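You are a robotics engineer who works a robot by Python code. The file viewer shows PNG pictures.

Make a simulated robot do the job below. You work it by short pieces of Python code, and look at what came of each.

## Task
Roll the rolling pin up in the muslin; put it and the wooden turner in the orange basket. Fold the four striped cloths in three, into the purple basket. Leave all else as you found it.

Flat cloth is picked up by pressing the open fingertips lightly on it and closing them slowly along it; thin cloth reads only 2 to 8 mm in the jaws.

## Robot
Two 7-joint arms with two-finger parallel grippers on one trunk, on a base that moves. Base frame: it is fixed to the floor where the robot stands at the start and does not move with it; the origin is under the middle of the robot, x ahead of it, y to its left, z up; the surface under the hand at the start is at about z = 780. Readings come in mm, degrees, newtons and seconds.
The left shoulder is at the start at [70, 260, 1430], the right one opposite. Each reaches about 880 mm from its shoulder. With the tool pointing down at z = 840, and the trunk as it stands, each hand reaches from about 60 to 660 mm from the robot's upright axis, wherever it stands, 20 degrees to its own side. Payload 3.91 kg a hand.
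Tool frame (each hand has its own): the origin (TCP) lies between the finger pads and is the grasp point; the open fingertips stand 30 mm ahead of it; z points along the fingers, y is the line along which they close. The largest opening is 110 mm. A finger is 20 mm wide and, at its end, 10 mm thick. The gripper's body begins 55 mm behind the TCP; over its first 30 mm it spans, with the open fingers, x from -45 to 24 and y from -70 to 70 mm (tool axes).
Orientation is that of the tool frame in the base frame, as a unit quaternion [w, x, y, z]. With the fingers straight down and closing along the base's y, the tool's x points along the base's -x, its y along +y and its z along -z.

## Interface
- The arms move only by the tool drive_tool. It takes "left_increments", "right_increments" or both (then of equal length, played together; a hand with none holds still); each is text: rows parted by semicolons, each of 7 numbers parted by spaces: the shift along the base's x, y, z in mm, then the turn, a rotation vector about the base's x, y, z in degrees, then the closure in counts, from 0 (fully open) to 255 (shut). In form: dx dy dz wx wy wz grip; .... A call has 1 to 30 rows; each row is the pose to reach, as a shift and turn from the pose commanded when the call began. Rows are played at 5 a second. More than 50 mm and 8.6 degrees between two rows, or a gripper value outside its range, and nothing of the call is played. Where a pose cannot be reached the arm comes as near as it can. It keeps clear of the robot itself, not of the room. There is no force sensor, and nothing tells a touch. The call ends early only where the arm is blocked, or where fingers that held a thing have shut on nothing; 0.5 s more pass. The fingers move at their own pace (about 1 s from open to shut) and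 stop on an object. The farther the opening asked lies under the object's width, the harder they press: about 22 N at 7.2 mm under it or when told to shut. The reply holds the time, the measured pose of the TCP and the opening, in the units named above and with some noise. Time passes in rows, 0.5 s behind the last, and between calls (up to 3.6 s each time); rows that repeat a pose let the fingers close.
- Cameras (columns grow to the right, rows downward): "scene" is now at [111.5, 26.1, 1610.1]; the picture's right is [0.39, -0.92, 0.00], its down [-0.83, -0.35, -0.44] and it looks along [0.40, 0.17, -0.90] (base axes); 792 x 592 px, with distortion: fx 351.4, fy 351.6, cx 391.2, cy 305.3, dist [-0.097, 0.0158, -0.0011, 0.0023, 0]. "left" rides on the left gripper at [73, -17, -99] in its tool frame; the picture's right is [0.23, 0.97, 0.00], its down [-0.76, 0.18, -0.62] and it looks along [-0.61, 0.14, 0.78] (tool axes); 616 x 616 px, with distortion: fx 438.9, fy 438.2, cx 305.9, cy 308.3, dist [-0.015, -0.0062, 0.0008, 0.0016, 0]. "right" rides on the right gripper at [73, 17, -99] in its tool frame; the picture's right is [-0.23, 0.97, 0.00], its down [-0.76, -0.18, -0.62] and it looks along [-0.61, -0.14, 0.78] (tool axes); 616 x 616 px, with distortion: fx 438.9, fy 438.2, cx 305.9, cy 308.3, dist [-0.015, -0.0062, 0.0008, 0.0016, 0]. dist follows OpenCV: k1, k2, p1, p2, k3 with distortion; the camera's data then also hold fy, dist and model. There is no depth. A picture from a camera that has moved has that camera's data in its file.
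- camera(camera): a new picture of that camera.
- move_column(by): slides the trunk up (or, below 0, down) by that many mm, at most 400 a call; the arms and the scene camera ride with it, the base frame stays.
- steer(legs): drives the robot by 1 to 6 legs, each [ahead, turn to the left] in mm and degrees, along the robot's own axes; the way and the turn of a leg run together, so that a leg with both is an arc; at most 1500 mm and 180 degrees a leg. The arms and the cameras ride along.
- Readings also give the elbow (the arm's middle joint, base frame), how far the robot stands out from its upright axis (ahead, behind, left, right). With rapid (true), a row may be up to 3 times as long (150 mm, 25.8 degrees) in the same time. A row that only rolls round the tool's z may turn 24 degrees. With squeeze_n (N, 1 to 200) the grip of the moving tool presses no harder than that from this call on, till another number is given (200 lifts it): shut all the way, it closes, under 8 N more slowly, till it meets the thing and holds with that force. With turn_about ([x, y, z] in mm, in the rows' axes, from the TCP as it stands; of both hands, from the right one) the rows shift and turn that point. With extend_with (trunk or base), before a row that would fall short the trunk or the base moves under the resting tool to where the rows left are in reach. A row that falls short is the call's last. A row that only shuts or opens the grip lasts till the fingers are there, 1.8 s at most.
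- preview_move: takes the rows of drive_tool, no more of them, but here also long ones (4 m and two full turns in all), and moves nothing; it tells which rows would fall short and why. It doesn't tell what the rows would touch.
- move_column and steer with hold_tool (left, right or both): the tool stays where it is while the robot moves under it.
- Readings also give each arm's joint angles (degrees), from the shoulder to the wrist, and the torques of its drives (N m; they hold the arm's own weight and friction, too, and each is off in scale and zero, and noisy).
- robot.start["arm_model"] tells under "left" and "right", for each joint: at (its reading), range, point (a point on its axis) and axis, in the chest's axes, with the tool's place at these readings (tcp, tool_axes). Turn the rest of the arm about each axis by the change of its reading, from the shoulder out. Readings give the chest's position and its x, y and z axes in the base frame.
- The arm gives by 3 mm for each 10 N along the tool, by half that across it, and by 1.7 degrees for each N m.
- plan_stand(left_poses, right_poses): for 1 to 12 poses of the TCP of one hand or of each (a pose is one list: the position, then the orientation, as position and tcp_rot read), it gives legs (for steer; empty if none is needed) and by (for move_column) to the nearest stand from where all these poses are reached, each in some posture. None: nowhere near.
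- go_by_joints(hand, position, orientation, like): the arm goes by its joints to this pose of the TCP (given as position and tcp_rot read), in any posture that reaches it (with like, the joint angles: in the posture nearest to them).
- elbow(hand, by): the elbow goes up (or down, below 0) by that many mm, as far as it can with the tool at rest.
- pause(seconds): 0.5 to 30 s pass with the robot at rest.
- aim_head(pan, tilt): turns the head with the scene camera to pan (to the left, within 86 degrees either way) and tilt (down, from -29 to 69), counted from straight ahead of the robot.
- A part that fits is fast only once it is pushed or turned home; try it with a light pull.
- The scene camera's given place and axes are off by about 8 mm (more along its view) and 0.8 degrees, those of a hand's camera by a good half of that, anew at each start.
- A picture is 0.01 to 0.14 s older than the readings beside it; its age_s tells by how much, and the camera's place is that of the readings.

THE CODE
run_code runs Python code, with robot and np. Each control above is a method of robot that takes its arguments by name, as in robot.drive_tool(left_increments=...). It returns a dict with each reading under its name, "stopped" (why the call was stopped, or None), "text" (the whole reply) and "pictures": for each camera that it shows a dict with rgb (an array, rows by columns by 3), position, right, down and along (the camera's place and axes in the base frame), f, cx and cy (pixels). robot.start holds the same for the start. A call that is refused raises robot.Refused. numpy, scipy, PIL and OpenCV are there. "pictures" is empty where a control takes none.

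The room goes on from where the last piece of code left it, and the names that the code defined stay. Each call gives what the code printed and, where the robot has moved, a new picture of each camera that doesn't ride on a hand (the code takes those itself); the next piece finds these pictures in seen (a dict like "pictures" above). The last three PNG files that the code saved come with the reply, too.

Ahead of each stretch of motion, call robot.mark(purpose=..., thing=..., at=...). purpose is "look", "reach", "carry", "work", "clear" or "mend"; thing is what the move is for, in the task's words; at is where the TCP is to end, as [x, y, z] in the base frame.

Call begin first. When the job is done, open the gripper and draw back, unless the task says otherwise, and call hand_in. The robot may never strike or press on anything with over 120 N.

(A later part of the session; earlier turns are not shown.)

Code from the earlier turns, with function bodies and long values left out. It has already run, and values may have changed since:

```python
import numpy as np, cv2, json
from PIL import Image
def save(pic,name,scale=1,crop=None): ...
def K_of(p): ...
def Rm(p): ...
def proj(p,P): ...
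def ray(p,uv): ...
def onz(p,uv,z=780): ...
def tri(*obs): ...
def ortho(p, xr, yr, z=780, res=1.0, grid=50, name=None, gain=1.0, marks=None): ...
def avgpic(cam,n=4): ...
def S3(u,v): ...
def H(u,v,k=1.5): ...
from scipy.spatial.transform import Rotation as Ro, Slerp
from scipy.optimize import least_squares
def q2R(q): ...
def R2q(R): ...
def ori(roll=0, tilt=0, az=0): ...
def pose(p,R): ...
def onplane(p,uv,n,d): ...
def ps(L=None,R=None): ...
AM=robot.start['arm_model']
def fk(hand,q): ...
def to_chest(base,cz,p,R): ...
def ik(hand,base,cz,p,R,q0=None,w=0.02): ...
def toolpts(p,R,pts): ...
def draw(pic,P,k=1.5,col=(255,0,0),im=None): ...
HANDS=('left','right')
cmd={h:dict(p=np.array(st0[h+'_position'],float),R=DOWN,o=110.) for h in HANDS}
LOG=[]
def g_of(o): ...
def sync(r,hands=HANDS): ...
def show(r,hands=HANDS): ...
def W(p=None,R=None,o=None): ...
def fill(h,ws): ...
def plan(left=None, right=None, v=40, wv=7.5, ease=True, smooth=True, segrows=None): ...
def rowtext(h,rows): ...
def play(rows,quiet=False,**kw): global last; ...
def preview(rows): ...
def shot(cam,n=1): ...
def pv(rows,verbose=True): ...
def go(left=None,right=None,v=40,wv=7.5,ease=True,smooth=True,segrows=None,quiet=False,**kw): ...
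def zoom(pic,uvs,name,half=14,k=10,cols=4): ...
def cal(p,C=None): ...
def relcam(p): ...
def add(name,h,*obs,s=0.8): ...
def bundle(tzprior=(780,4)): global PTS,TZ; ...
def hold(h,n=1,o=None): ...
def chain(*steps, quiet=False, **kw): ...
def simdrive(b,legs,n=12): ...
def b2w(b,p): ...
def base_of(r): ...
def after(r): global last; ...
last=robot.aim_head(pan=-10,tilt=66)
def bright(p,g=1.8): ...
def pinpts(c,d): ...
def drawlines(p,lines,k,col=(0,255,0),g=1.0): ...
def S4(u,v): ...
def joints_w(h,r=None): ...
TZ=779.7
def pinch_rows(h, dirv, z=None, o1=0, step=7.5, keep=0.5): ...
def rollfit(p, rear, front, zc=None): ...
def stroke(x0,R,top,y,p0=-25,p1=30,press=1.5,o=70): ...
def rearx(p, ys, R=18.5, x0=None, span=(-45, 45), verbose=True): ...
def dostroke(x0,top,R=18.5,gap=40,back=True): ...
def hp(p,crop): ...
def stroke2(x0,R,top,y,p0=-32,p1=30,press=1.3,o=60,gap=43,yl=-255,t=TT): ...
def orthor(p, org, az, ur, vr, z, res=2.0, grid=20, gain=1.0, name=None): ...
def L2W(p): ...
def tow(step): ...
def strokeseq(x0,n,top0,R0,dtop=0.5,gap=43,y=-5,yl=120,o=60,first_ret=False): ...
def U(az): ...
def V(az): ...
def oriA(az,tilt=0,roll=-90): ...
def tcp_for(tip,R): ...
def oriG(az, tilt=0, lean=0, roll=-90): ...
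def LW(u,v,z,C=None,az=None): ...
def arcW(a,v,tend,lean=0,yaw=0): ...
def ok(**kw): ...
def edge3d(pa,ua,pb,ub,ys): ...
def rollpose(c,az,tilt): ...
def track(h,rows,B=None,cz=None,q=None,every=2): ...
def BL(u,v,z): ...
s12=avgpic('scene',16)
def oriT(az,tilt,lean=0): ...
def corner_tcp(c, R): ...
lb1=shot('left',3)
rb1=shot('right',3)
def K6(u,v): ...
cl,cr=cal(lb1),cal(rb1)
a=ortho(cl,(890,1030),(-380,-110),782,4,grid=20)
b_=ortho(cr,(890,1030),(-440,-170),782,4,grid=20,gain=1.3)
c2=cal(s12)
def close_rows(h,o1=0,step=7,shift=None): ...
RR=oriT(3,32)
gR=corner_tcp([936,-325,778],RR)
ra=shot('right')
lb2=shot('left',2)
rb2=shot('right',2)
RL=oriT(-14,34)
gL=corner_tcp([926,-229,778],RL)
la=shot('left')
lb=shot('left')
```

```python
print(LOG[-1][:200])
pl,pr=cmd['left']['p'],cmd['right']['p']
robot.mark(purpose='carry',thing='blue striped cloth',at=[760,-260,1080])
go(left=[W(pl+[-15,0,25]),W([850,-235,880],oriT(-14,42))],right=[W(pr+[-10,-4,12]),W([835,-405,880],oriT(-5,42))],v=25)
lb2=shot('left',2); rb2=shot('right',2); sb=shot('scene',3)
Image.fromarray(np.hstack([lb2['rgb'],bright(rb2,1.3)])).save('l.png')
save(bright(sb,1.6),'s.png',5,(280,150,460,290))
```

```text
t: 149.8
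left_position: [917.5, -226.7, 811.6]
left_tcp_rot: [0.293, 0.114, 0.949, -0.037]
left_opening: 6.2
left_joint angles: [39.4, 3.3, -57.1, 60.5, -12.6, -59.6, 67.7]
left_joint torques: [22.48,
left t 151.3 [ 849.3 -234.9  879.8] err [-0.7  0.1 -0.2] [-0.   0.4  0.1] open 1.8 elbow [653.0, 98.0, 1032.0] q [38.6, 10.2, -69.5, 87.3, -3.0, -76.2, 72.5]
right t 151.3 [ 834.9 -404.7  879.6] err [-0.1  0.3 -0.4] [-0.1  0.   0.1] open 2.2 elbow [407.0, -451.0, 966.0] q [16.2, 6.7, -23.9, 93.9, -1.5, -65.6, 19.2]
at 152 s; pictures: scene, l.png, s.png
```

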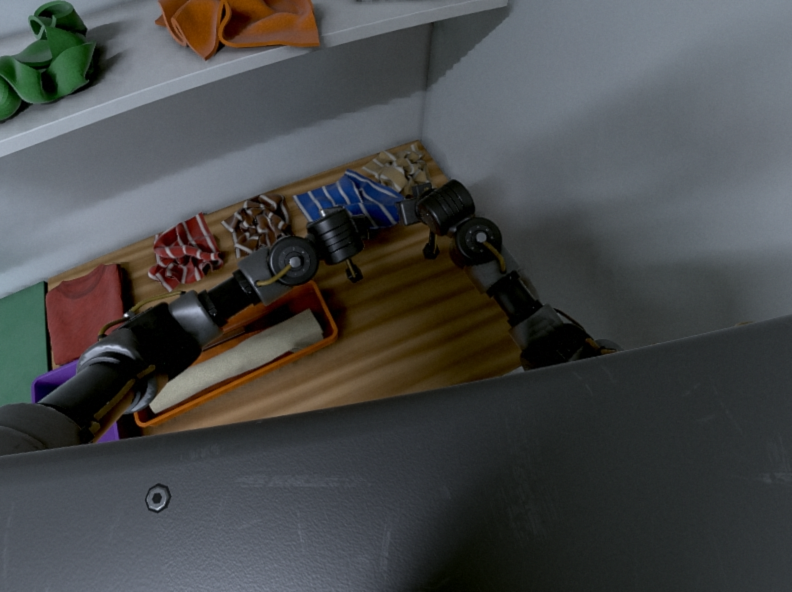

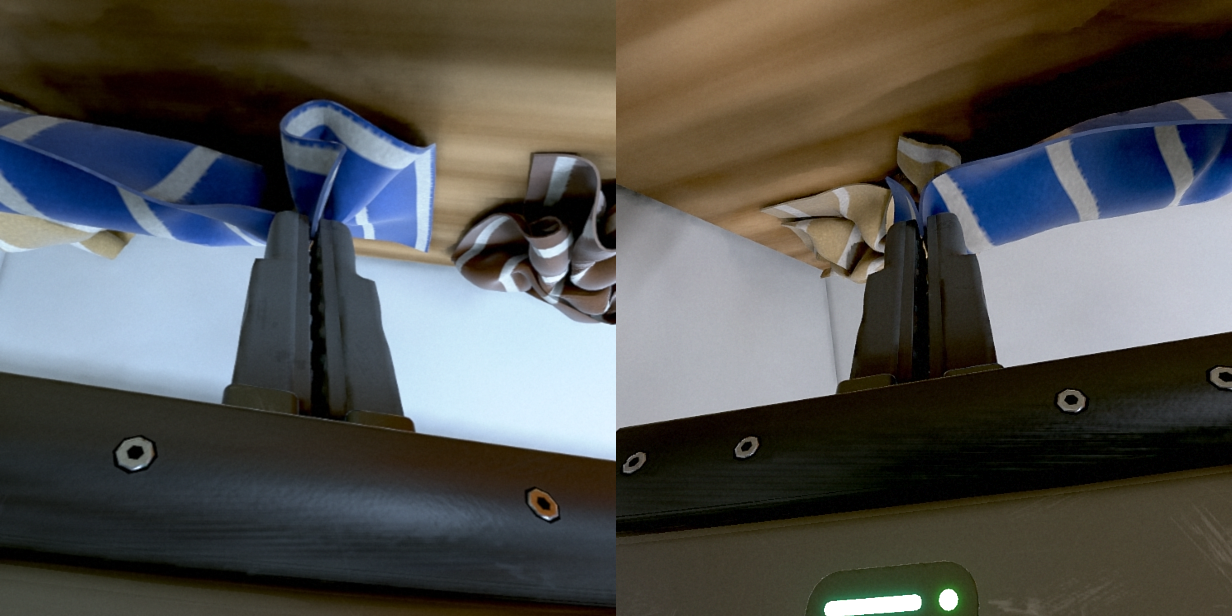

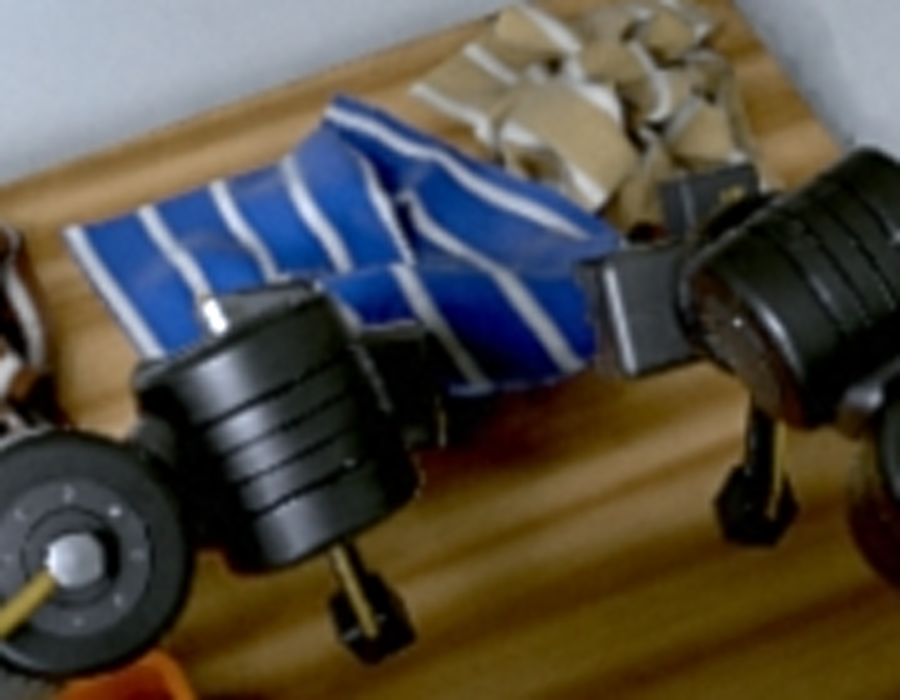

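```python
WC=np.array([800,-350,0.]); WA=-10.   # work frame
def WF(u,v,z): return LW(u,v,z,WC,WA)
def tipW(u,v,z,az,tilt):
    R=oriT(az,tilt); return W(corner_tcp(WF(u,v,z),R),R)
def tip_of(h):
    R=cmd[h]['R']; s=1 if R.apply([1,0,0])[2]<0 else -1
    return cmd[h]['p']+R.apply([10*s,0,30])
print(tip_of('left'),tip_of('right'),np.linalg.norm(tip_of('left')-tip_of('right')))
hw=85
Lw=[tipW(25,hw+15,950,-18,52),tipW(0,hw,1070,-22,62)]; Rw=[tipW(25,-hw+15,950,-6,52),tipW(0,-hw,1070,-6,62)]
rows=plan(left=Lw,right=Rw,v=32); assert pv(rows); track('left',rows['left'],every=4); track('right',rows['right'],every=4)
play(rows)
lb2=shot('left',2); rb2=shot('right',2); sb=shot('scene',3)
Image.fromarray(np.hstack([lb2['rgb'],bright(rb2,1.3)])).save('l.png')
save(bright(sb,1.6),'s.png',4,(280,100,540,340))
```

```text
[ 862.26693455 -238.05849029  851.01434917] [ 847.59436152 -406.10186386  851.01434917] 168.68271932390184
9 rows: every row is in reach
0 [ 847. -237.  891.] [ 40.  11. -71.  89.  -2. -77.  73.] 0.0 [ 659.  100. 1037.]
4 [ 820. -252.  997.] [ 52.  14. -83. 106.   2. -88.  78.] 0.0 [ 709.  106. 1090.]
8 [ 795. -258. 1093.] [ 60.  13. -85. 118.   1. -97.  80.] 0.0 [ 738.   96. 1136.]
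0 [ 830. -407.  891.] [ 15.   7. -24.  97.  -1. -66.  19.] 0.0 [ 402. -454.  965.]
4 [ 788. -424.  997.] [ 12.  14. -25. 119.   4. -73.  19.] 0.0 [ 373. -489.  965.]
8 [ 764. -431. 1093.] [ 15.  15. -23. 132.   5. -81.  18.] 0.0 [ 385. -504.  973.]
left t 154.0 [ 793.5 -258.2 1093.2] err [-1.1 -0.1  0.3] [ 0.1  0.1 -0. ] open 1.8 elbow [736.0, 96.0, 1133.0] q [59.4, 13.1, -84.1, 117.9, -0.6, -97.1, 80.7]
right t 154.0 [ 763.3 -431.4 1093.2] err [-0.3  0.   0.3] [ 0.  -0.1 -0. ] open 2.2 elbow [386.0, -519.0, 979.0] q [16.1, 17.8, -25.8, 132.3, 7.7, -80.9, 18.9]
at 156 s; pictures: scene, l.png, s.png
```

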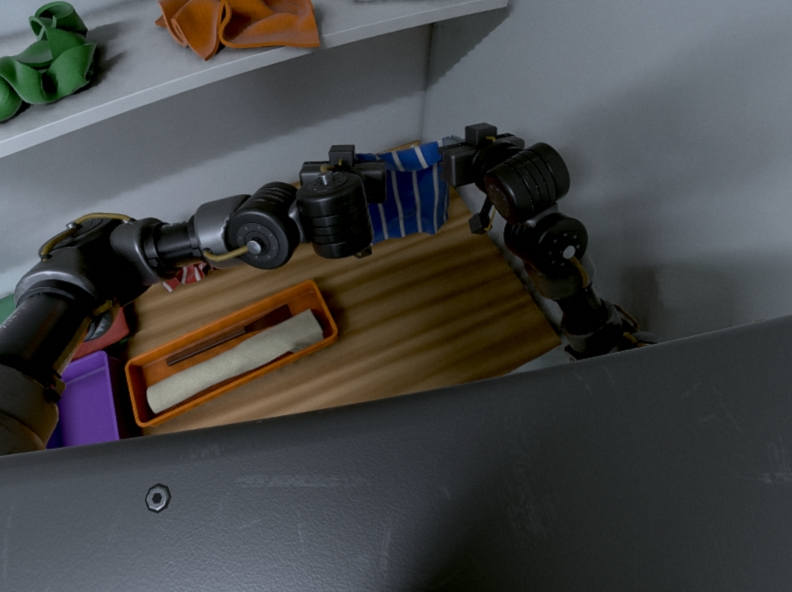

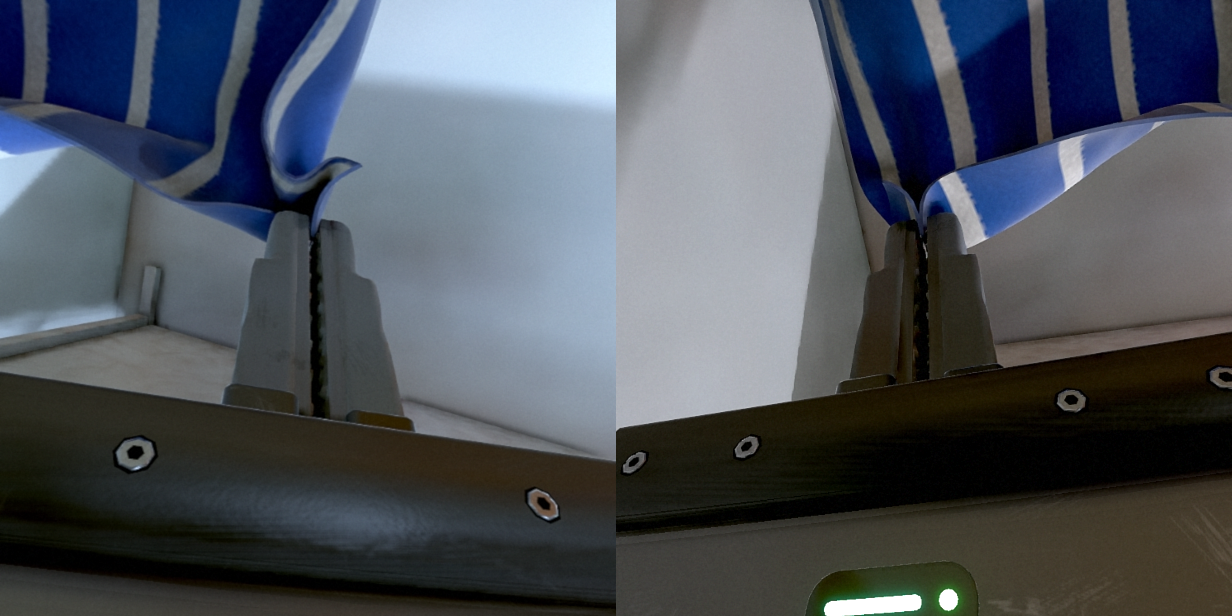

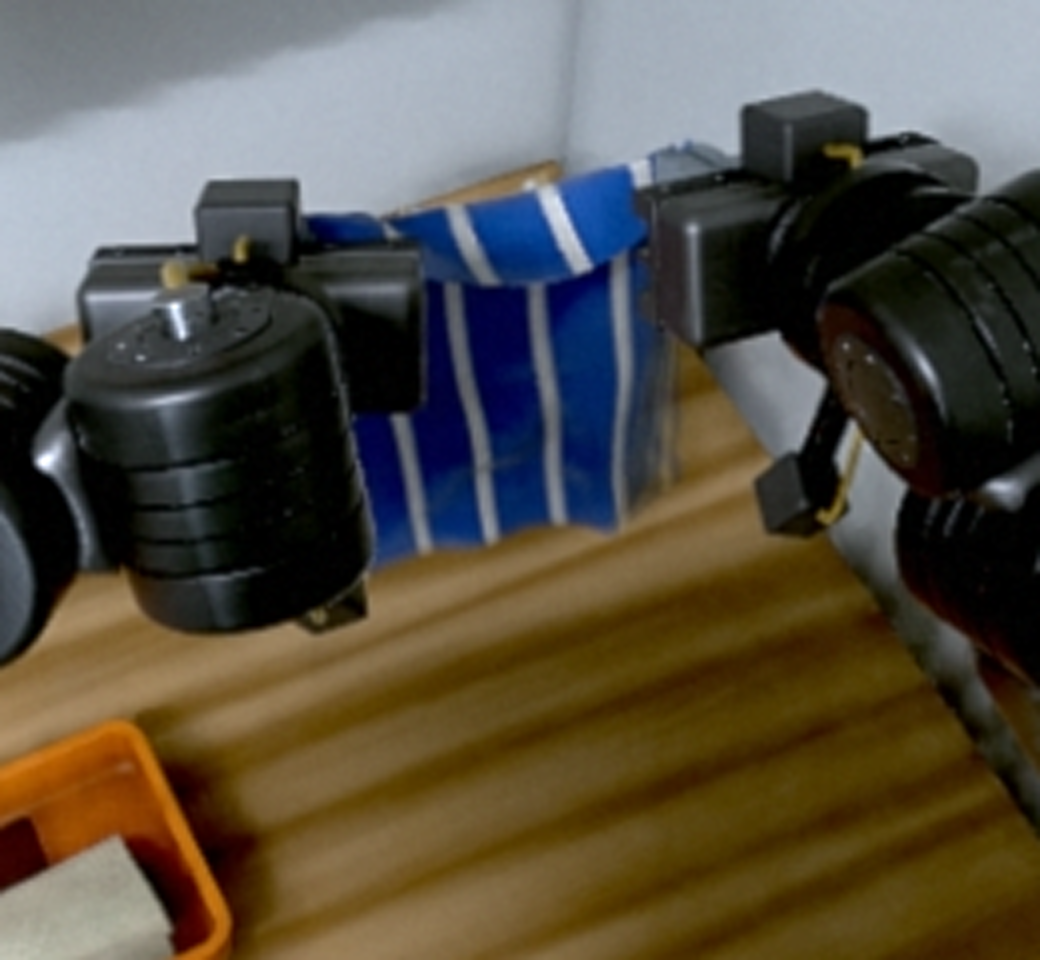

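```python
def toW(P,C=None,az=None):
    C=WC if C is None else C; az=WA if az is None else az
    return Ro.from_euler('z',-az,degrees=True).apply(np.array(P,float)-[C[0],C[1],0])
def SB(u,v): return ((u+.5)/4-.5+280,(v+.5)/4-.5+100)
c=cal(sb)
for u0 in (0,15,30):
    print(u0,toW(onplane(c,[SB(378,565),SB(425,552),SB(490,543),SB(560,525),SB(620,530),SB(668,490)],U(WA),U(WA)@WC+u0)).round(0).tolist())
print('onz',toW(onz(c,[SB(425,552),SB(490,543),SB(560,525),SB(620,530)],781)).round(0).tolist())
cr=cal(rb2); cl=cal(lb2)
for nm,a,b in (('s2',(334,175),SB(640,205)),('s3',(456,143),SB(583,270)),('s4',(544,121),SB(490,282))):
    X,e=tri((cr,a),(c,b)); print(nm,toW(X).round(0),e)
save(bright(rb2,1.5),'r.png',2.4,(180,0,616,300)); save(lb2,'l.png',2.4,(0,0,436,300))
```

```text
0 [[-0.0, 52.0, 848.0], [0.0, 25.0, 851.0], [0.0, -12.0, 847.0], [0.0, -52.0, 851.0], [-0.0, -89.0, 834.0], [-0.0, -113.0, 863.0]]
15 [[15.0, 49.0, 826.0], [15.0, 22.0, 829.0], [15.0, -16.0, 825.0], [15.0, -58.0, 829.0], [15.0, -96.0, 812.0], [15.0, -121.0, 842.0]]
30 [[30.0, 47.0, 804.0], [30.0, 19.0, 807.0], [30.0, -21.0, 803.0], [30.0, -64.0, 807.0], [30.0, -103.0, 789.0], [30.0, -129.0, 820.0]]
onz [[48.0, 15.0, 781.0], [45.0, -25.0, 781.0], [48.0, -70.0, 781.0], [35.0, -105.0, 781.0]]
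s2 [  11.  -74. 1059.] [2.2, 2.2]
s3 [ -21.  -40. 1060.] [1.0, 1.0]
s4 [  -9.   -6. 1055.] [3.4, 3.4]
at 156 s; pictures: r.png, l.png
```

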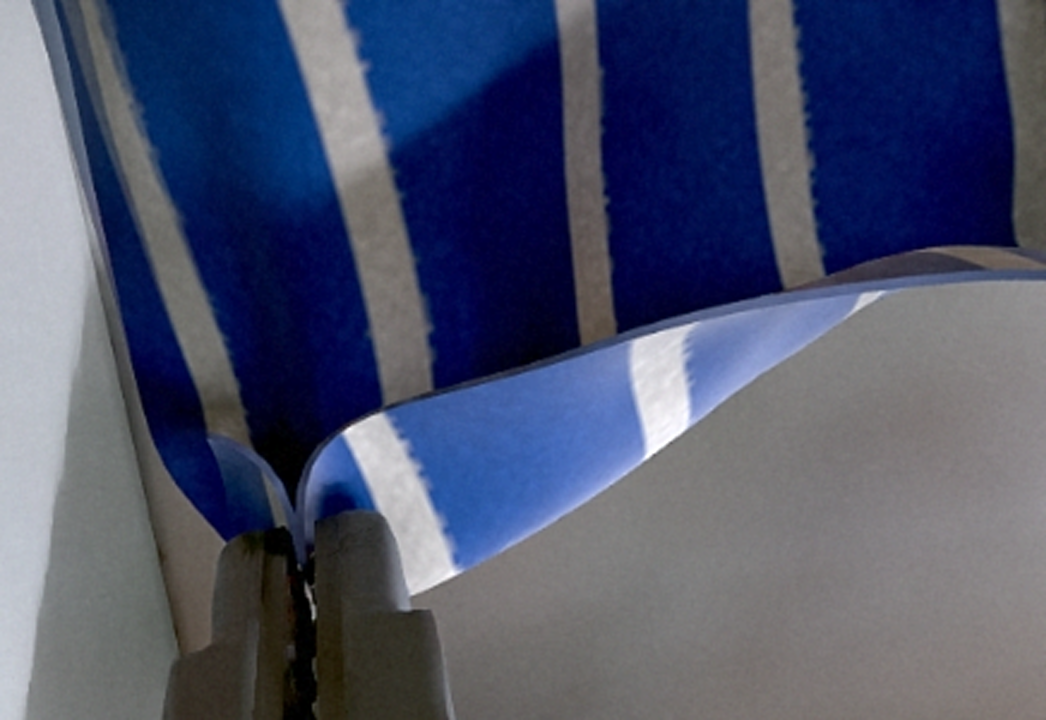

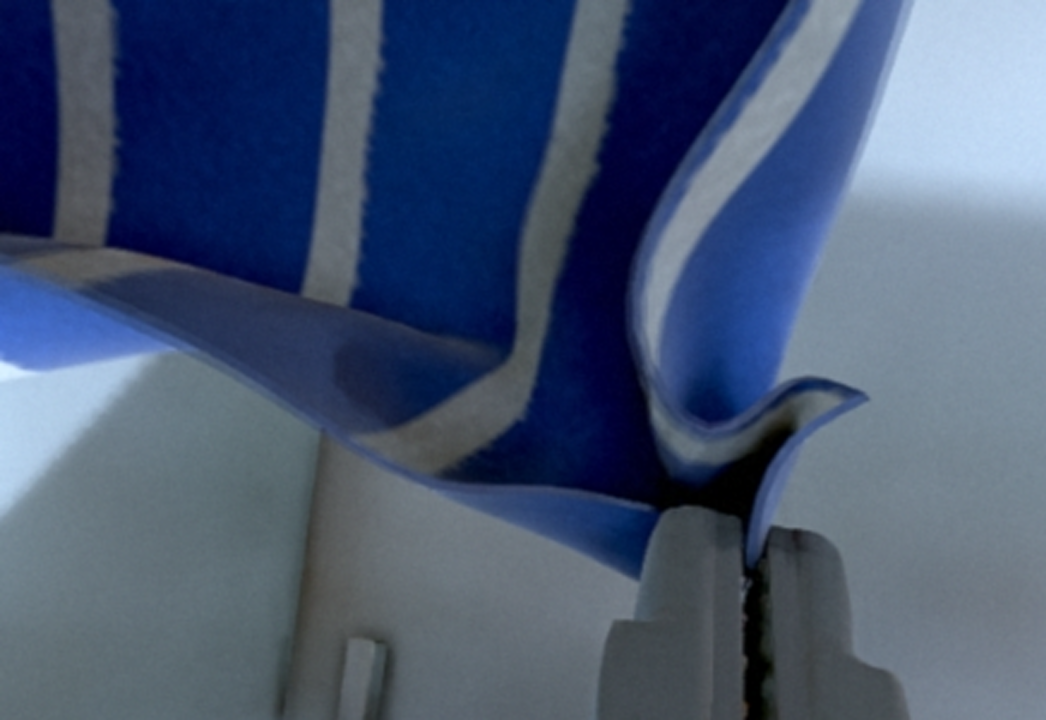

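```python
def layW(hw,azL,azR,u0=75,L=245):
    pts=[(u0,1058,58),(u0-8,1020,56),(u0-80,955,48),(u0-160,882,40),(u0-225,822,34),(u0-L-8,790,32)]
    return [tipW(u,hw,z,azL,t) for u,z,t in pts],[tipW(u,-hw,z,azR,t) for u,z,t in pts]
Lw,Rw=layW(88,-26,-14)
rows=plan(left=Lw,right=Rw,v=28); pv(rows); track('left',rows['left'],every=3); track('right',rows['right'],every=3)
```

```text
17 rows: every row is in reach
0 [ 814. -261. 1093.] [ 57.  14. -80. 115.  -0. -93.  76.] 0.0 [ 730.  101. 1123.]
3 [ 869. -267. 1069.] [ 46.  11. -60. 105.  -7. -81.  61.] 0.0 [ 690.   94. 1069.]
6 [ 821. -260. 1002.] [ 41.  12. -66. 106.  -6. -83.  64.] 0.0 [ 669.  105. 1047.]
9 [ 758. -249.  946.] [ 37.  12. -72. 109.  -5. -87.  68.] 0.0 [ 646.  114. 1026.]
12 [ 697. -240.  889.] [ 34.  13. -80. 109.  -3. -88.  73.] 0.0 [ 626.  119. 1011.]
15 [ 641. -230.  830.] [ 32.  12. -90. 105.  -0. -86.  79.] 0.0 [ 612.  119. 1002.]
16 [ 633. -229.  821.] [ 32.  12. -91. 104.   1. -86.  80.] 0.0 [ 610.  118. 1001.]
0 [ 783. -435. 1093.] [ 19.  18. -27. 129.   8. -81.  21.] 0.0 [ 403. -521.  985.]
3 [ 837. -445. 1069.] [ 31.  22. -40. 115.  14. -82.  32.] 0.0 [ 455. -557. 1026.]
6 [ 790. -436. 1002.] [ 24.  26. -44. 118.  15. -82.  35.] 0.0 [ 412. -568. 1011.]
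9 [ 726. -425.  946.] [ 20.  31. -52. 122.  17. -83.  42.] 0.0 [ 373. -591. 1012.]
12 [ 666. -415.  889.] [ 18.  37. -63. 123.  19. -81.  51.] 0.0 [ 347. -615. 1022.]
15 [ 609. -405.  830.] [ 21.  41. -81. 120.  27. -77.  58.] 0.0 [ 346. -633. 1037.]
16 [ 602. -404.  821.] [ 21.  41. -83. 119.  28. -77.  58.] 0.0 [ 346. -633. 1037.]
at 159 s; pictures: scene
```

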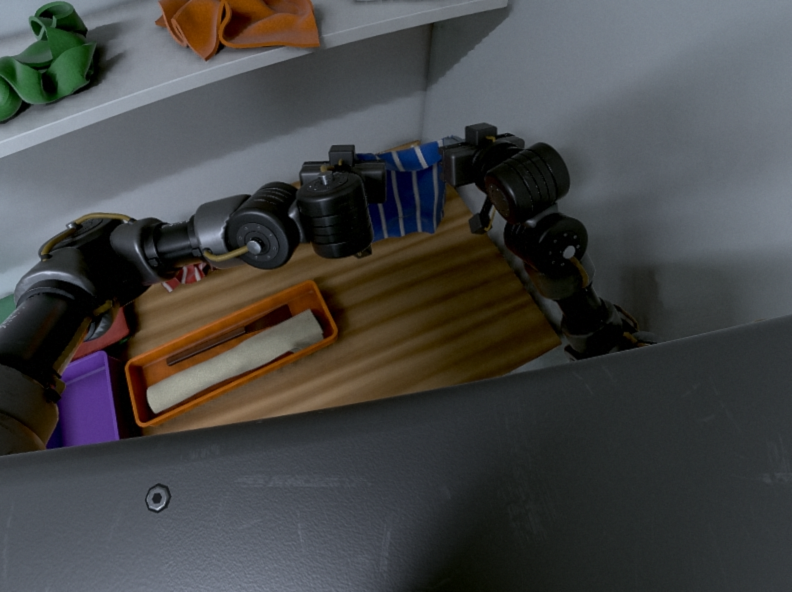

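```python
def ik_elbow(h,B,cz,p,R,q0,ez=None,ey=None):
    m=AM[h]; lo=np.array(m['range'])[:,0]+2; hi=np.array(m['range'])[:,1]-2
    pc,Rc=to_chest(B,cz,p,R); Rb=Ro.from_euler('z',B[2],degrees=True)
    def f(q):
        P,Rr,pts=fk(h,q); el=Rb.apply(pts[3])+[B[0],B[1],cz]
        return np.r_[P-pc,np.degrees((Ro.from_matrix(Rr)*Rc.inv()).as_rotvec())*5,0.05*((el[2]-ez) if ez else (el[1]-ey)),0.002*(q-q0)]
    s=least_squares(f,np.clip(q0,lo+.1,hi-.1),bounds=(lo,hi)); return s.x
def trk(h,rows,q=None,B=None,cz=None):
    b,c=base_of(last); B=B or b; cz=cz or c; q=np.array(last[h+'_joint angles'] if q is None else q,float); out=[]
    for r in rows:
        m=AM[h]; lo=np.array(m['range'])[:,0]+2; hi=np.array(m['range'])[:,1]-2
        pc,Rc=to_chest(B,cz,r['p'],r['R']); q0=np.clip(q,lo+.1,hi-.1)
        def f(q_):
            P,Rr,_=fk(h,q_); return np.r_[P-pc,np.degrees((Ro.from_matrix(Rr)*Rc.inv()).as_rotvec())*5,0.02*(q_-q0)]
        s=least_squares(f,q0,bounds=(lo,hi)); q=s.x
        pts=Ro.from_euler('z',B[2],degrees=True).apply(fk(h,q)[2])+[B[0],B[1],cz]
        out.append(dict(q=q,e=float(np.linalg.norm(s.fun[:6])),el=pts[3],j5=pts[4],wr=pts[5]))
    return out
def summ(t): 
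    el=np.array([x['el'] for x in t]); return dict(err=round(max(x['e'] for x in t),1),el_ymin=el[:,1].min().round(),el_xmax=el[:,0].max().round(),el_z=(el[:,2].min().round(),el[:,2].max().round()),j6min=min(x['q'][5] for x in t).round(),qend=t[-1]['q'].round().tolist(),elend=el[-1].round().tolist())
b,cz=base_of(last); q=np.array(last['right_joint angles'])
for ey in (-440,-400,-370):
    q1=ik_elbow('right',b,cz,cmd['right']['p'],cmd['right']['R'],q,ey=ey)
    print(ey,q1.round(),(Ro.from_euler('z',b[2],degrees=True).apply(fk('right',q1)[2][3])+[b[0],b[1],cz]).round())
    for azR in (-14,-5):
        Lw,Rw=layW(88,-26,azR); print('  ',azR,summ(trk('right',plan(left=Lw,right=Rw,v=28)['right'],q1)))
```

```text
-440 [ 12.   5. -10. 132. -14. -81.  20.] [ 384. -440.  958.]
   -14 {'err': 0.0, 'el_ymin': np.float64(-648.0), 'el_xmax': np.float64(456.0), 'el_z': (np.float64(975.0), np.float64(1056.0)), 'j6min': np.float64(-83.0), 'qend': [28.0, 42.0, -88.0, 120.0, 14.0, -77.0, 76.0], 'elend': [369.0, -648.0, 1056.0]}
   -5 {'err': 0.0, 'el_ymin': np.float64(-482.0), 'el_xmax': np.float64(447.0), 'el_z': (np.float64(943.0), np.float64(978.0)), 'j6min': np.float64(-80.0), 'qend': [-14.0, 19.0, -27.0, 120.0, 9.0, -69.0, 16.0], 'elend': [204.0, -482.0, 963.0]}
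-400 [ 11.  -2.  -2. 132. -25. -81.  20.] [ 390. -400.  957.]
   -14 {'err': 0.0, 'el_ymin': np.float64(-652.0), 'el_xmax': np.float64(458.0), 'el_z': (np.float64(972.0), np.float64(1063.0)), 'j6min': np.float64(-83.0), 'qend': [30.0, 43.0, -90.0, 120.0, 7.0, -77.0, 84.0], 'elend': [379.0, -652.0, 1063.0]}
   -5 {'err': 0.0, 'el_ymin': np.float64(-511.0), 'el_xmax': np.float64(449.0), 'el_z': (np.float64(944.0), np.float64(979.0)), 'j6min': np.float64(-80.0), 'qend': [-11.0, 23.0, -32.0, 120.0, 8.0, -70.0, 23.0], 'elend': [213.0, -511.0, 969.0]}
-370 [ 11.  -7.   4. 132. -33. -81.  21.] [ 398. -370.  959.]
   -14 {'err': 0.0, 'el_ymin': np.float64(-654.0), 'el_xmax': np.float64(460.0), 'el_z': (np.float64(970.0), np.float64(1069.0)), 'j6min': np.float64(-83.0), 'qend': [32.0, 43.0, -91.0, 120.0, 2.0, -77.0, 89.0], 'elend': [387.0, -654.0, 1069.0]}
   -5 {'err': 0.0, 'el_ymin': np.float64(-530.0), 'el_xmax': np.float64(451.0), 'el_z': (np.float64(945.0), np.float64(981.0)), 'j6min': np.float64(-80.0), 'qend': [-9.0, 26.0, -35.0, 120.0, 7.0, -70.0, 28.0], 'elend': [222.0, -530.0, 975.0]}
at 159 s; pictures: none, as the robot has not moved
```

```python
for azR in (-5,0,5,10):
    Lw,Rw=layW(88,-26,azR); t=trk('right',plan(left=Lw,right=Rw,v=28)['right']); print(azR,summ(t),[round(x['el'][1]) for x in t[::2]])
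```

```text
-5 {'err': 0.0, 'el_ymin': np.float64(-443.0), 'el_xmax': np.float64(447.0), 'el_z': (np.float64(942.0), np.float64(978.0)), 'j6min': np.float64(-80.0), 'qend': [-18.0, 8.0, -17.0, 120.0, 10.0, -69.0, 0.0], 'elend': [193.0, -411.0, 954.0]} [-443, -384, -378, -381, -387, -396, -408, -413, -411]
0 {'err': 0.1, 'el_ymin': np.float64(-394.0), 'el_xmax': np.float64(473.0), 'el_z': (np.float64(947.0), np.float64(1003.0)), 'j6min': np.float64(-80.0), 'qend': [-19.0, 0.0, -3.0, 120.0, -13.0, -69.0, 3.0], 'elend': [195.0, -367.0, 953.0]} [-394, -304, -312, -294, -287, -288, -316, -354, -367]
5 {'err': 28.0, 'el_ymin': np.float64(-348.0), 'el_xmax': np.float64(528.0), 'el_z': (np.float64(965.0), np.float64(1040.0)), 'j6min': np.float64(-88.0), 'qend': [-5.0, -21.0, 2.0, 120.0, 82.0, -83.0, -111.0], 'elend': [319.0, -259.0, 967.0]} [-348, -310, -308, -299, -291, -278, -270, -262, -259]
10 {'err': 24.0, 'el_ymin': np.float64(-314.0), 'el_xmax': np.float64(534.0), 'el_z': (np.float64(966.0), np.float64(1044.0)), 'j6min': np.float64(-93.0), 'qend': [-4.0, -21.0, 5.0, 119.0, 82.0, -87.0, -117.0], 'elend': [324.0, -261.0, 966.0]} [-310, -313, -312, -302, -312, -300, -272, -265, -261]
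at 159 s; pictures: none, as the robot has not moved
```

```python
def fkJ(h,q):
    m=AM[h]; R=np.eye(3); t=np.zeros(3); pts=[]; axs=[]
    for i in range(7):
        a=np.array(m['axis'][i]); a=a/np.linalg.norm(a); p=np.array(m['point'][i])
        pts.append(R@p+t); axs.append(R@a)
        Ri=cv2.Rodrigues(a*np.radians(q[i]-m['at'][i]))[0]; t=t+R@(p-Ri@p); R=R@Ri
    P=R@np.array(m['tcp'])+t; pts=np.array(pts); axs=np.array(axs)
    J=np.vstack([np.cross(axs,P-pts).T,axs.T*300])
    return P,R@np.array(m['tool_axes']).T,pts,J
def trk(h,rows,q=None,B=None,cz=None,start=None,sub=4,Wt=np.ones(7)):
    b,c=base_of(last); B=B or b; cz=cz or c; q=np.array(last[h+'_joint angles'] if q is None else q,float); out=[]
    rg=np.array(AM[h]['range']); lo,hi=rg[:,0]+1,rg[:,1]-1
    P0,R0,_,_=fkJ(h,q); prev=(P0,Ro.from_matrix(R0)); Rb=Ro.from_euler('z',B[2],degrees=True)
    for r in rows:
        pc,Rc=to_chest(B,cz,r['p'],r['R']); sl=Slerp([0,1],Ro.concatenate([prev[1],Rc]))
        for k in list(range(1,sub+1))+[sub]*2:
            pt=prev[0]+(pc-prev[0])*k/sub; Rt=sl(k/sub)
            P,R,pts,J=fkJ(h,q); e=np.r_[pt-P,300*(Rt*Ro.from_matrix(R).inv()).as_rotvec()]; w=Wt.copy()
            for _ in range(3):
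                Jw=J*w; dq=np.degrees(w*(Jw.T@np.linalg.solve(Jw@Jw.T+25*np.eye(6),e))); v=((q+dq<lo)|(q+dq>hi))&(w>0)
                if not v.any(): break
                w[v]=0
            q=np.clip(q+np.clip(dq,-8,8),lo,hi)
        P,R,pts,J=fkJ(h,q); prev=(pc,Rc); pw=Rb.apply(pts)+[B[0],B[1],cz]
        out.append(dict(q=q.copy(),e=float(np.linalg.norm(np.r_[pc-P,300*(Rc*Ro.from_matrix(R).inv()).as_rotvec()])),el=pw[3],j5=pw[4],wr=pw[5]))
    return out
def summ(t): 
    el=np.array([x['el'] for x in t]); return 'err %.0f elbow ymin %.0f xmax %.0f z %.0f..%.0f j6min %.0f qend %s elend %s'%(max(x['e'] for x in t),el[:,1].min(),el[:,0].max(),el[:,2].min(),el[:,2].max(),min(x['q'][5] for x in t),t[-1]['q'].round().astype(int).tolist(),el[-1].round().astype(int).tolist())
# check on the last move
sv={h:dict(cmd[h]) for h in HANDS}
cmd['left']=dict(p=np.array([850,-235,880.]),R=oriT(-14,42),o=0); cmd['right']=dict(p=np.array([835,-405,880.]),R=oriT(-5,42),o=0)
rr=plan(left=[tipW(25,100,950,-18,52),tipW(0,85,1070,-22,62)],right=[tipW(25,-70,950,-6,52),tipW(0,-85,1070,-6,62)],v=32)
for h in HANDS: cmd[h]=sv[h]
print(summ(trk('right',rr['right'],[16.2,6.7,-23.9,93.9,-1.5,-65.6,19.2])),last['right_joint angles'],last['right_elbow'])
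print(summ(trk('left',rr['left'],[38.6,10.2,-69.5,87.3,-3.0,-76.2,72.5])),last['left_joint angles'],last['left_elbow'])
for azR in (-14,-8,-5,-2,2):
    Lw,Rw=layW(88,-26,azR); t=trk('right',plan(left=Lw,right=Rw,v=28)['right']); print(azR,summ(t),[round(x['el'][1]) for x in t[::2]])
```

```text
err 0 elbow ymin -512 xmax 401 z 963..976 j6min -81 qend [16, 17, -24, 132, 6, -81, 19] elend [385, -512, 976] [16.1, 17.8, -25.8, 132.3, 7.7, -80.9, 18.9] [386.0, -519.0, 979.0]
err 0 elbow ymin 96 xmax 739 z 1038..1139 j6min -97 qend [61, 13, -86, 118, 2, -97, 80] elend [739, 96, 1139] [59.4, 13.1, -84.1, 117.9, -0.6, -97.1, 80.7] [736.0, 96.0, 1133.0]
-14 err 0 elbow ymin -637 xmax 456 z 985..1041 j6min -83 qend [23, 41, -84, 119, 25, -77, 62] elend [351, -637, 1041] [-521, -550, -561, -568, -583, -598, -615, -629, -637]
-8 err 0 elbow ymin -504 xmax 443 z 954..980 j6min -80 qend [-11, 22, -35, 120, 23, -70, 13] elend [216, -500, 965] [-476, -442, -438, -449, -467, -484, -499, -503, -500]
-5 err 0 elbow ymin -450 xmax 449 z 942..979 j6min -80 qend [-19, 1, -11, 120, 10, -69, -9] elend [194, -367, 954] [-450, -375, -360, -368, -379, -385, -385, -377, -367]
-2 err 0 elbow ymin -424 xmax 463 z 956..995 j6min -80 qend [-19, -21, 11, 120, -2, -69, -30] elend [233, -244, 975] [-424, -316, -294, -298, -300, -294, -279, -259, -244]
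2 err 149 elbow ymin -386 xmax 509 z 961..1026 j6min -85 qend [-17, -21, 17, 120, -20, -71, -21] elend [240, -248, 972] [-386, -303, -304, -295, -286, -277, -268, -259, -248]
at 159 s; pictures: none, as the robot has not moved
```

```python
def safe(rows,verbose=True,q=None):
    good=True
    for h,rs in rows.items():
        t=trk(h,rs); el=np.array([x['el'] for x in t]); allp=np.vstack([el,[x['j5'] for x in t],[x['wr'] for x in t]])
        wall=(allp[:,1]-(-612+0.03*allp[:,0])).min()
        sh=min(np.hypot(max(0,865-p[0]),max(0,1205-p[2])) for p in allp)
        if verbose: print(h,summ(t),'wall %.0f shelf %.0f'%(wall,sh))
        good&=wall>85 and sh>90 and el[:,2].min()>900
    return good
def run(*steps,check=True,**kw):
    rows=chain(*steps,dry=True); assert pv(rows,False),'preview refuses'
    assert safe(rows) or not check,'clearance'
    return play(rows,**kw)
Lw,Rw=layW(88,-26,-6)
robot.mark(purpose='work',thing='blue striped cloth',at=Lw[-1]['p'].round().tolist())
rows=plan(left=Lw,right=Rw,v=28); assert pv(rows) and safe(rows)
k=8
play({h:r[:k] for h,r in rows.items()}); assert last['right_elbow'][1]>-470
sb=shot('scene',2); save(bright(sb,1.6),'s.png',3,(280,130,540,370))
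```

```text
17 rows: every row is in reach
left err 0 elbow ymin 93 xmax 731 z 1001..1124 j6min -93 qend [32, 12, -92, 104, 3, -86, 78] elend [610, 118, 1001] wall 393 shelf 143
right err 0 elbow ymin -459 xmax 446 z 943..977 j6min -80 qend [-17, 8, -19, 120, 14, -69, -2] elend [194, -412, 954] wall 141 shelf 190
left t 160.9 [ 797.3 -255.8  983.7] err [-0.9  0.1 -0.5] [ 0.   0.5 -0.1] open 1.8 elbow [655.0, 107.0, 1034.0] q [38.6, 11.6, -67.5, 108.0, -1.2, -85.4, 60.4]
right t 160.9 [ 766.3 -434.   984.3] err [0.2 0.5 0.1] [ 0.1  0.  -0. ] open 2.2 elbow [361.0, -404.0, 949.0] q [7.1, 0.6, -12.2, 120.5, 10.8, -79.0, -6.0]
at 161 s; pictures: scene, s.png
```

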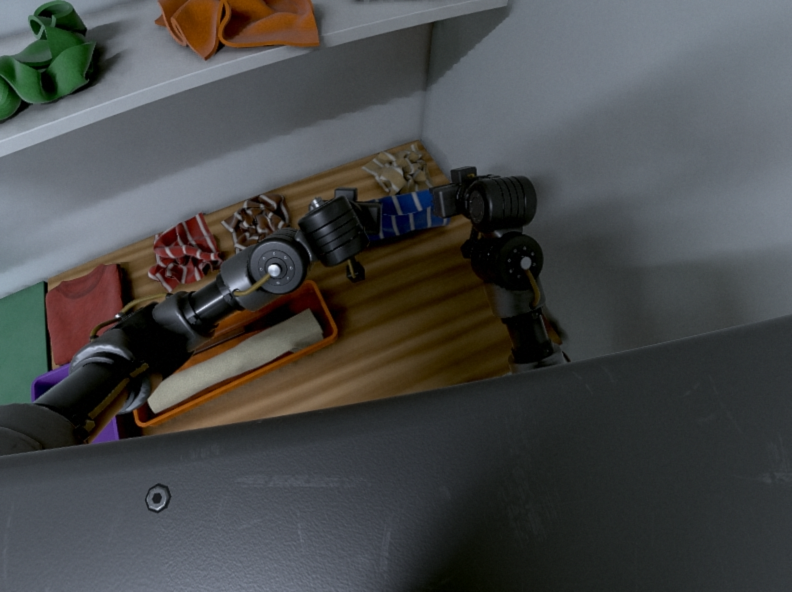

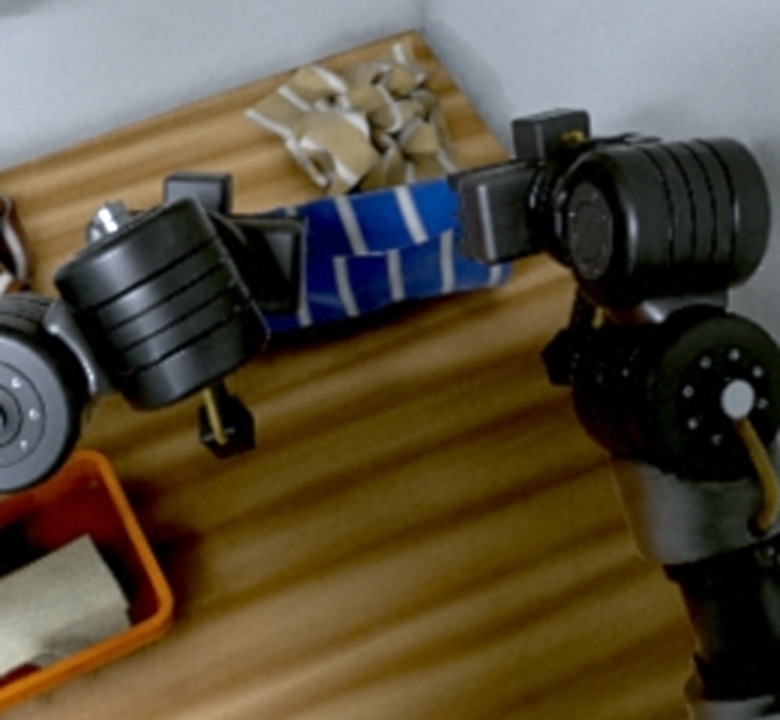

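```python
rest={h:r[k:] for h,r in rows.items()}; assert pv(rest) and safe(rest)
play(rest)
lb2=shot('left',2); rb2=shot('right',2); sb=shot('scene',3)
Image.fromarray(np.hstack([lb2['rgb'],bright(rb2,1.3)])).save('l.png')
orthor(sb,WC,WA,(-230,150),(-220,220),TZ+2,2.2,gain=1.7,name='o.png')
```

```text
9 rows: every row is in reach
left err 0 elbow ymin 111 xmax 653 z 1000..1031 j6min -88 qend [32, 12, -92, 104, 4, -86, 77] elend [610, 118, 1000] wall 400 shelf 236
right err 0 elbow ymin -427 xmax 340 z 942..953 j6min -79 qend [-17, 9, -19, 120, 14, -69, 0] elend [195, -417, 953] wall 177 shelf 277
left t 164.2 [ 632.4 -229.3  820.4] err [-0.9 -0.1 -0.3] [-0.2  0.1 -0.2] open 1.8 elbow [609.0, 119.0, 999.1] q [31.6, 12.1, -92.1, 104.5, 4.9, -85.6, 76.5]
right t 164.2 [ 601.8 -404.8  820.7] err [-0.2  0.2 -0. ] [-0.1  0.  -0.2] open 2.2 elbow [195.0, -422.0, 953.0] q [-16.8, 9.7, -20.7, 120.0, 16.5, -69.3, -1.0]
at 164 s; pictures: scene, l.png, o.png
```

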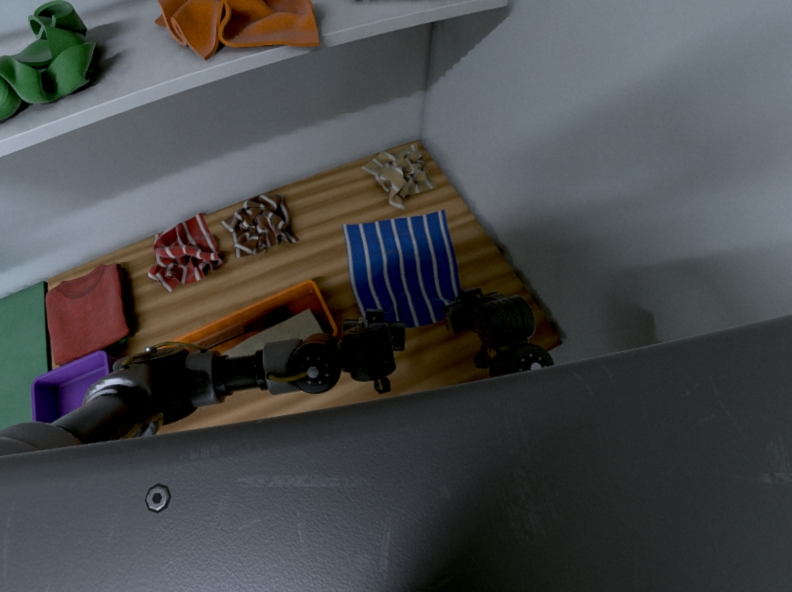

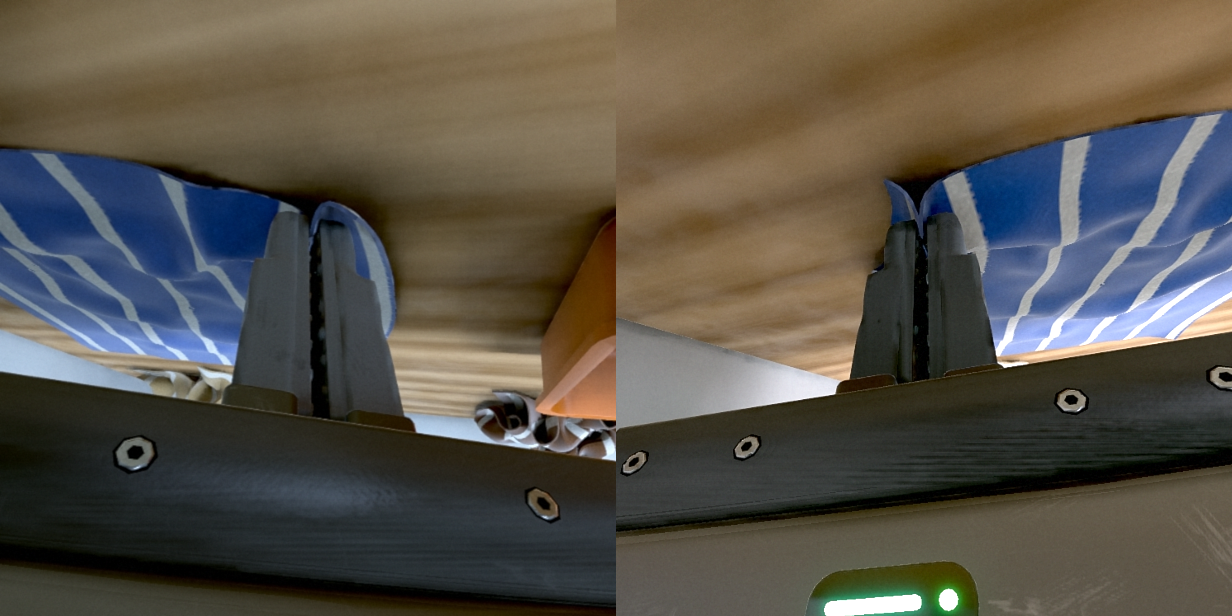

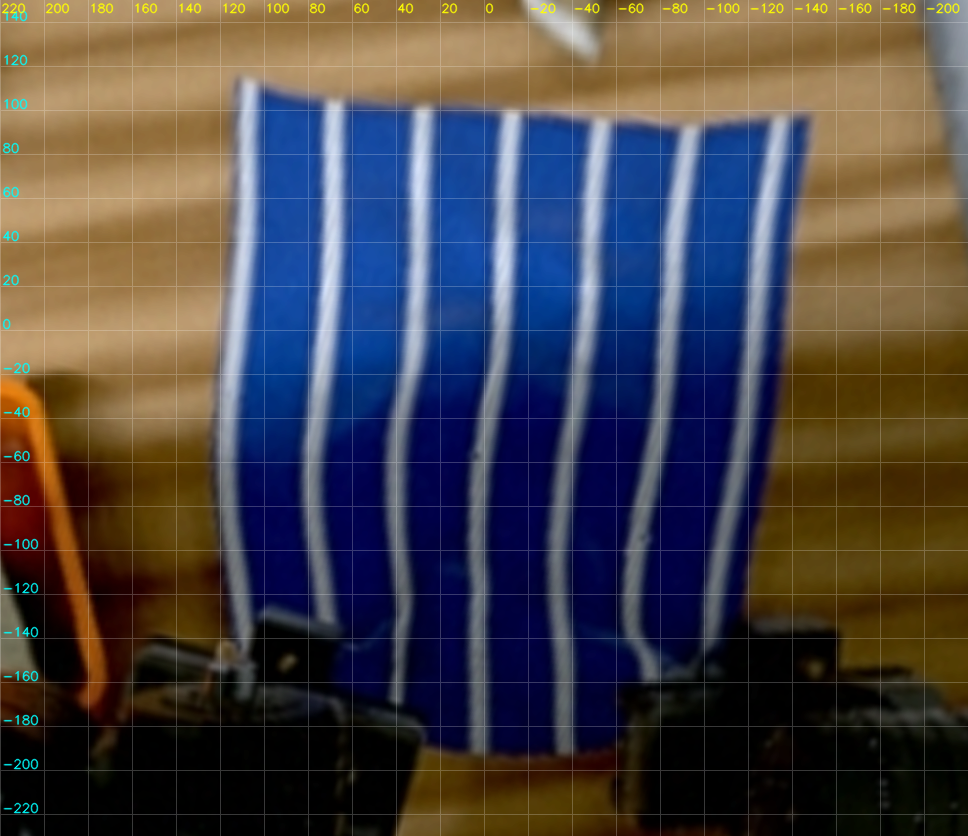

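```python
ps=shot('scene',3); pl=shot('left'); pr=shot('right')
orthor(ps,WC,WA,(-300,320),(-260,360),780,1.5,50,1.3,'a.png'); save(pl,'b.png'); save(pr,'c.png')
```

```text
at 164 s; pictures: a.png, b.png, c.png
```

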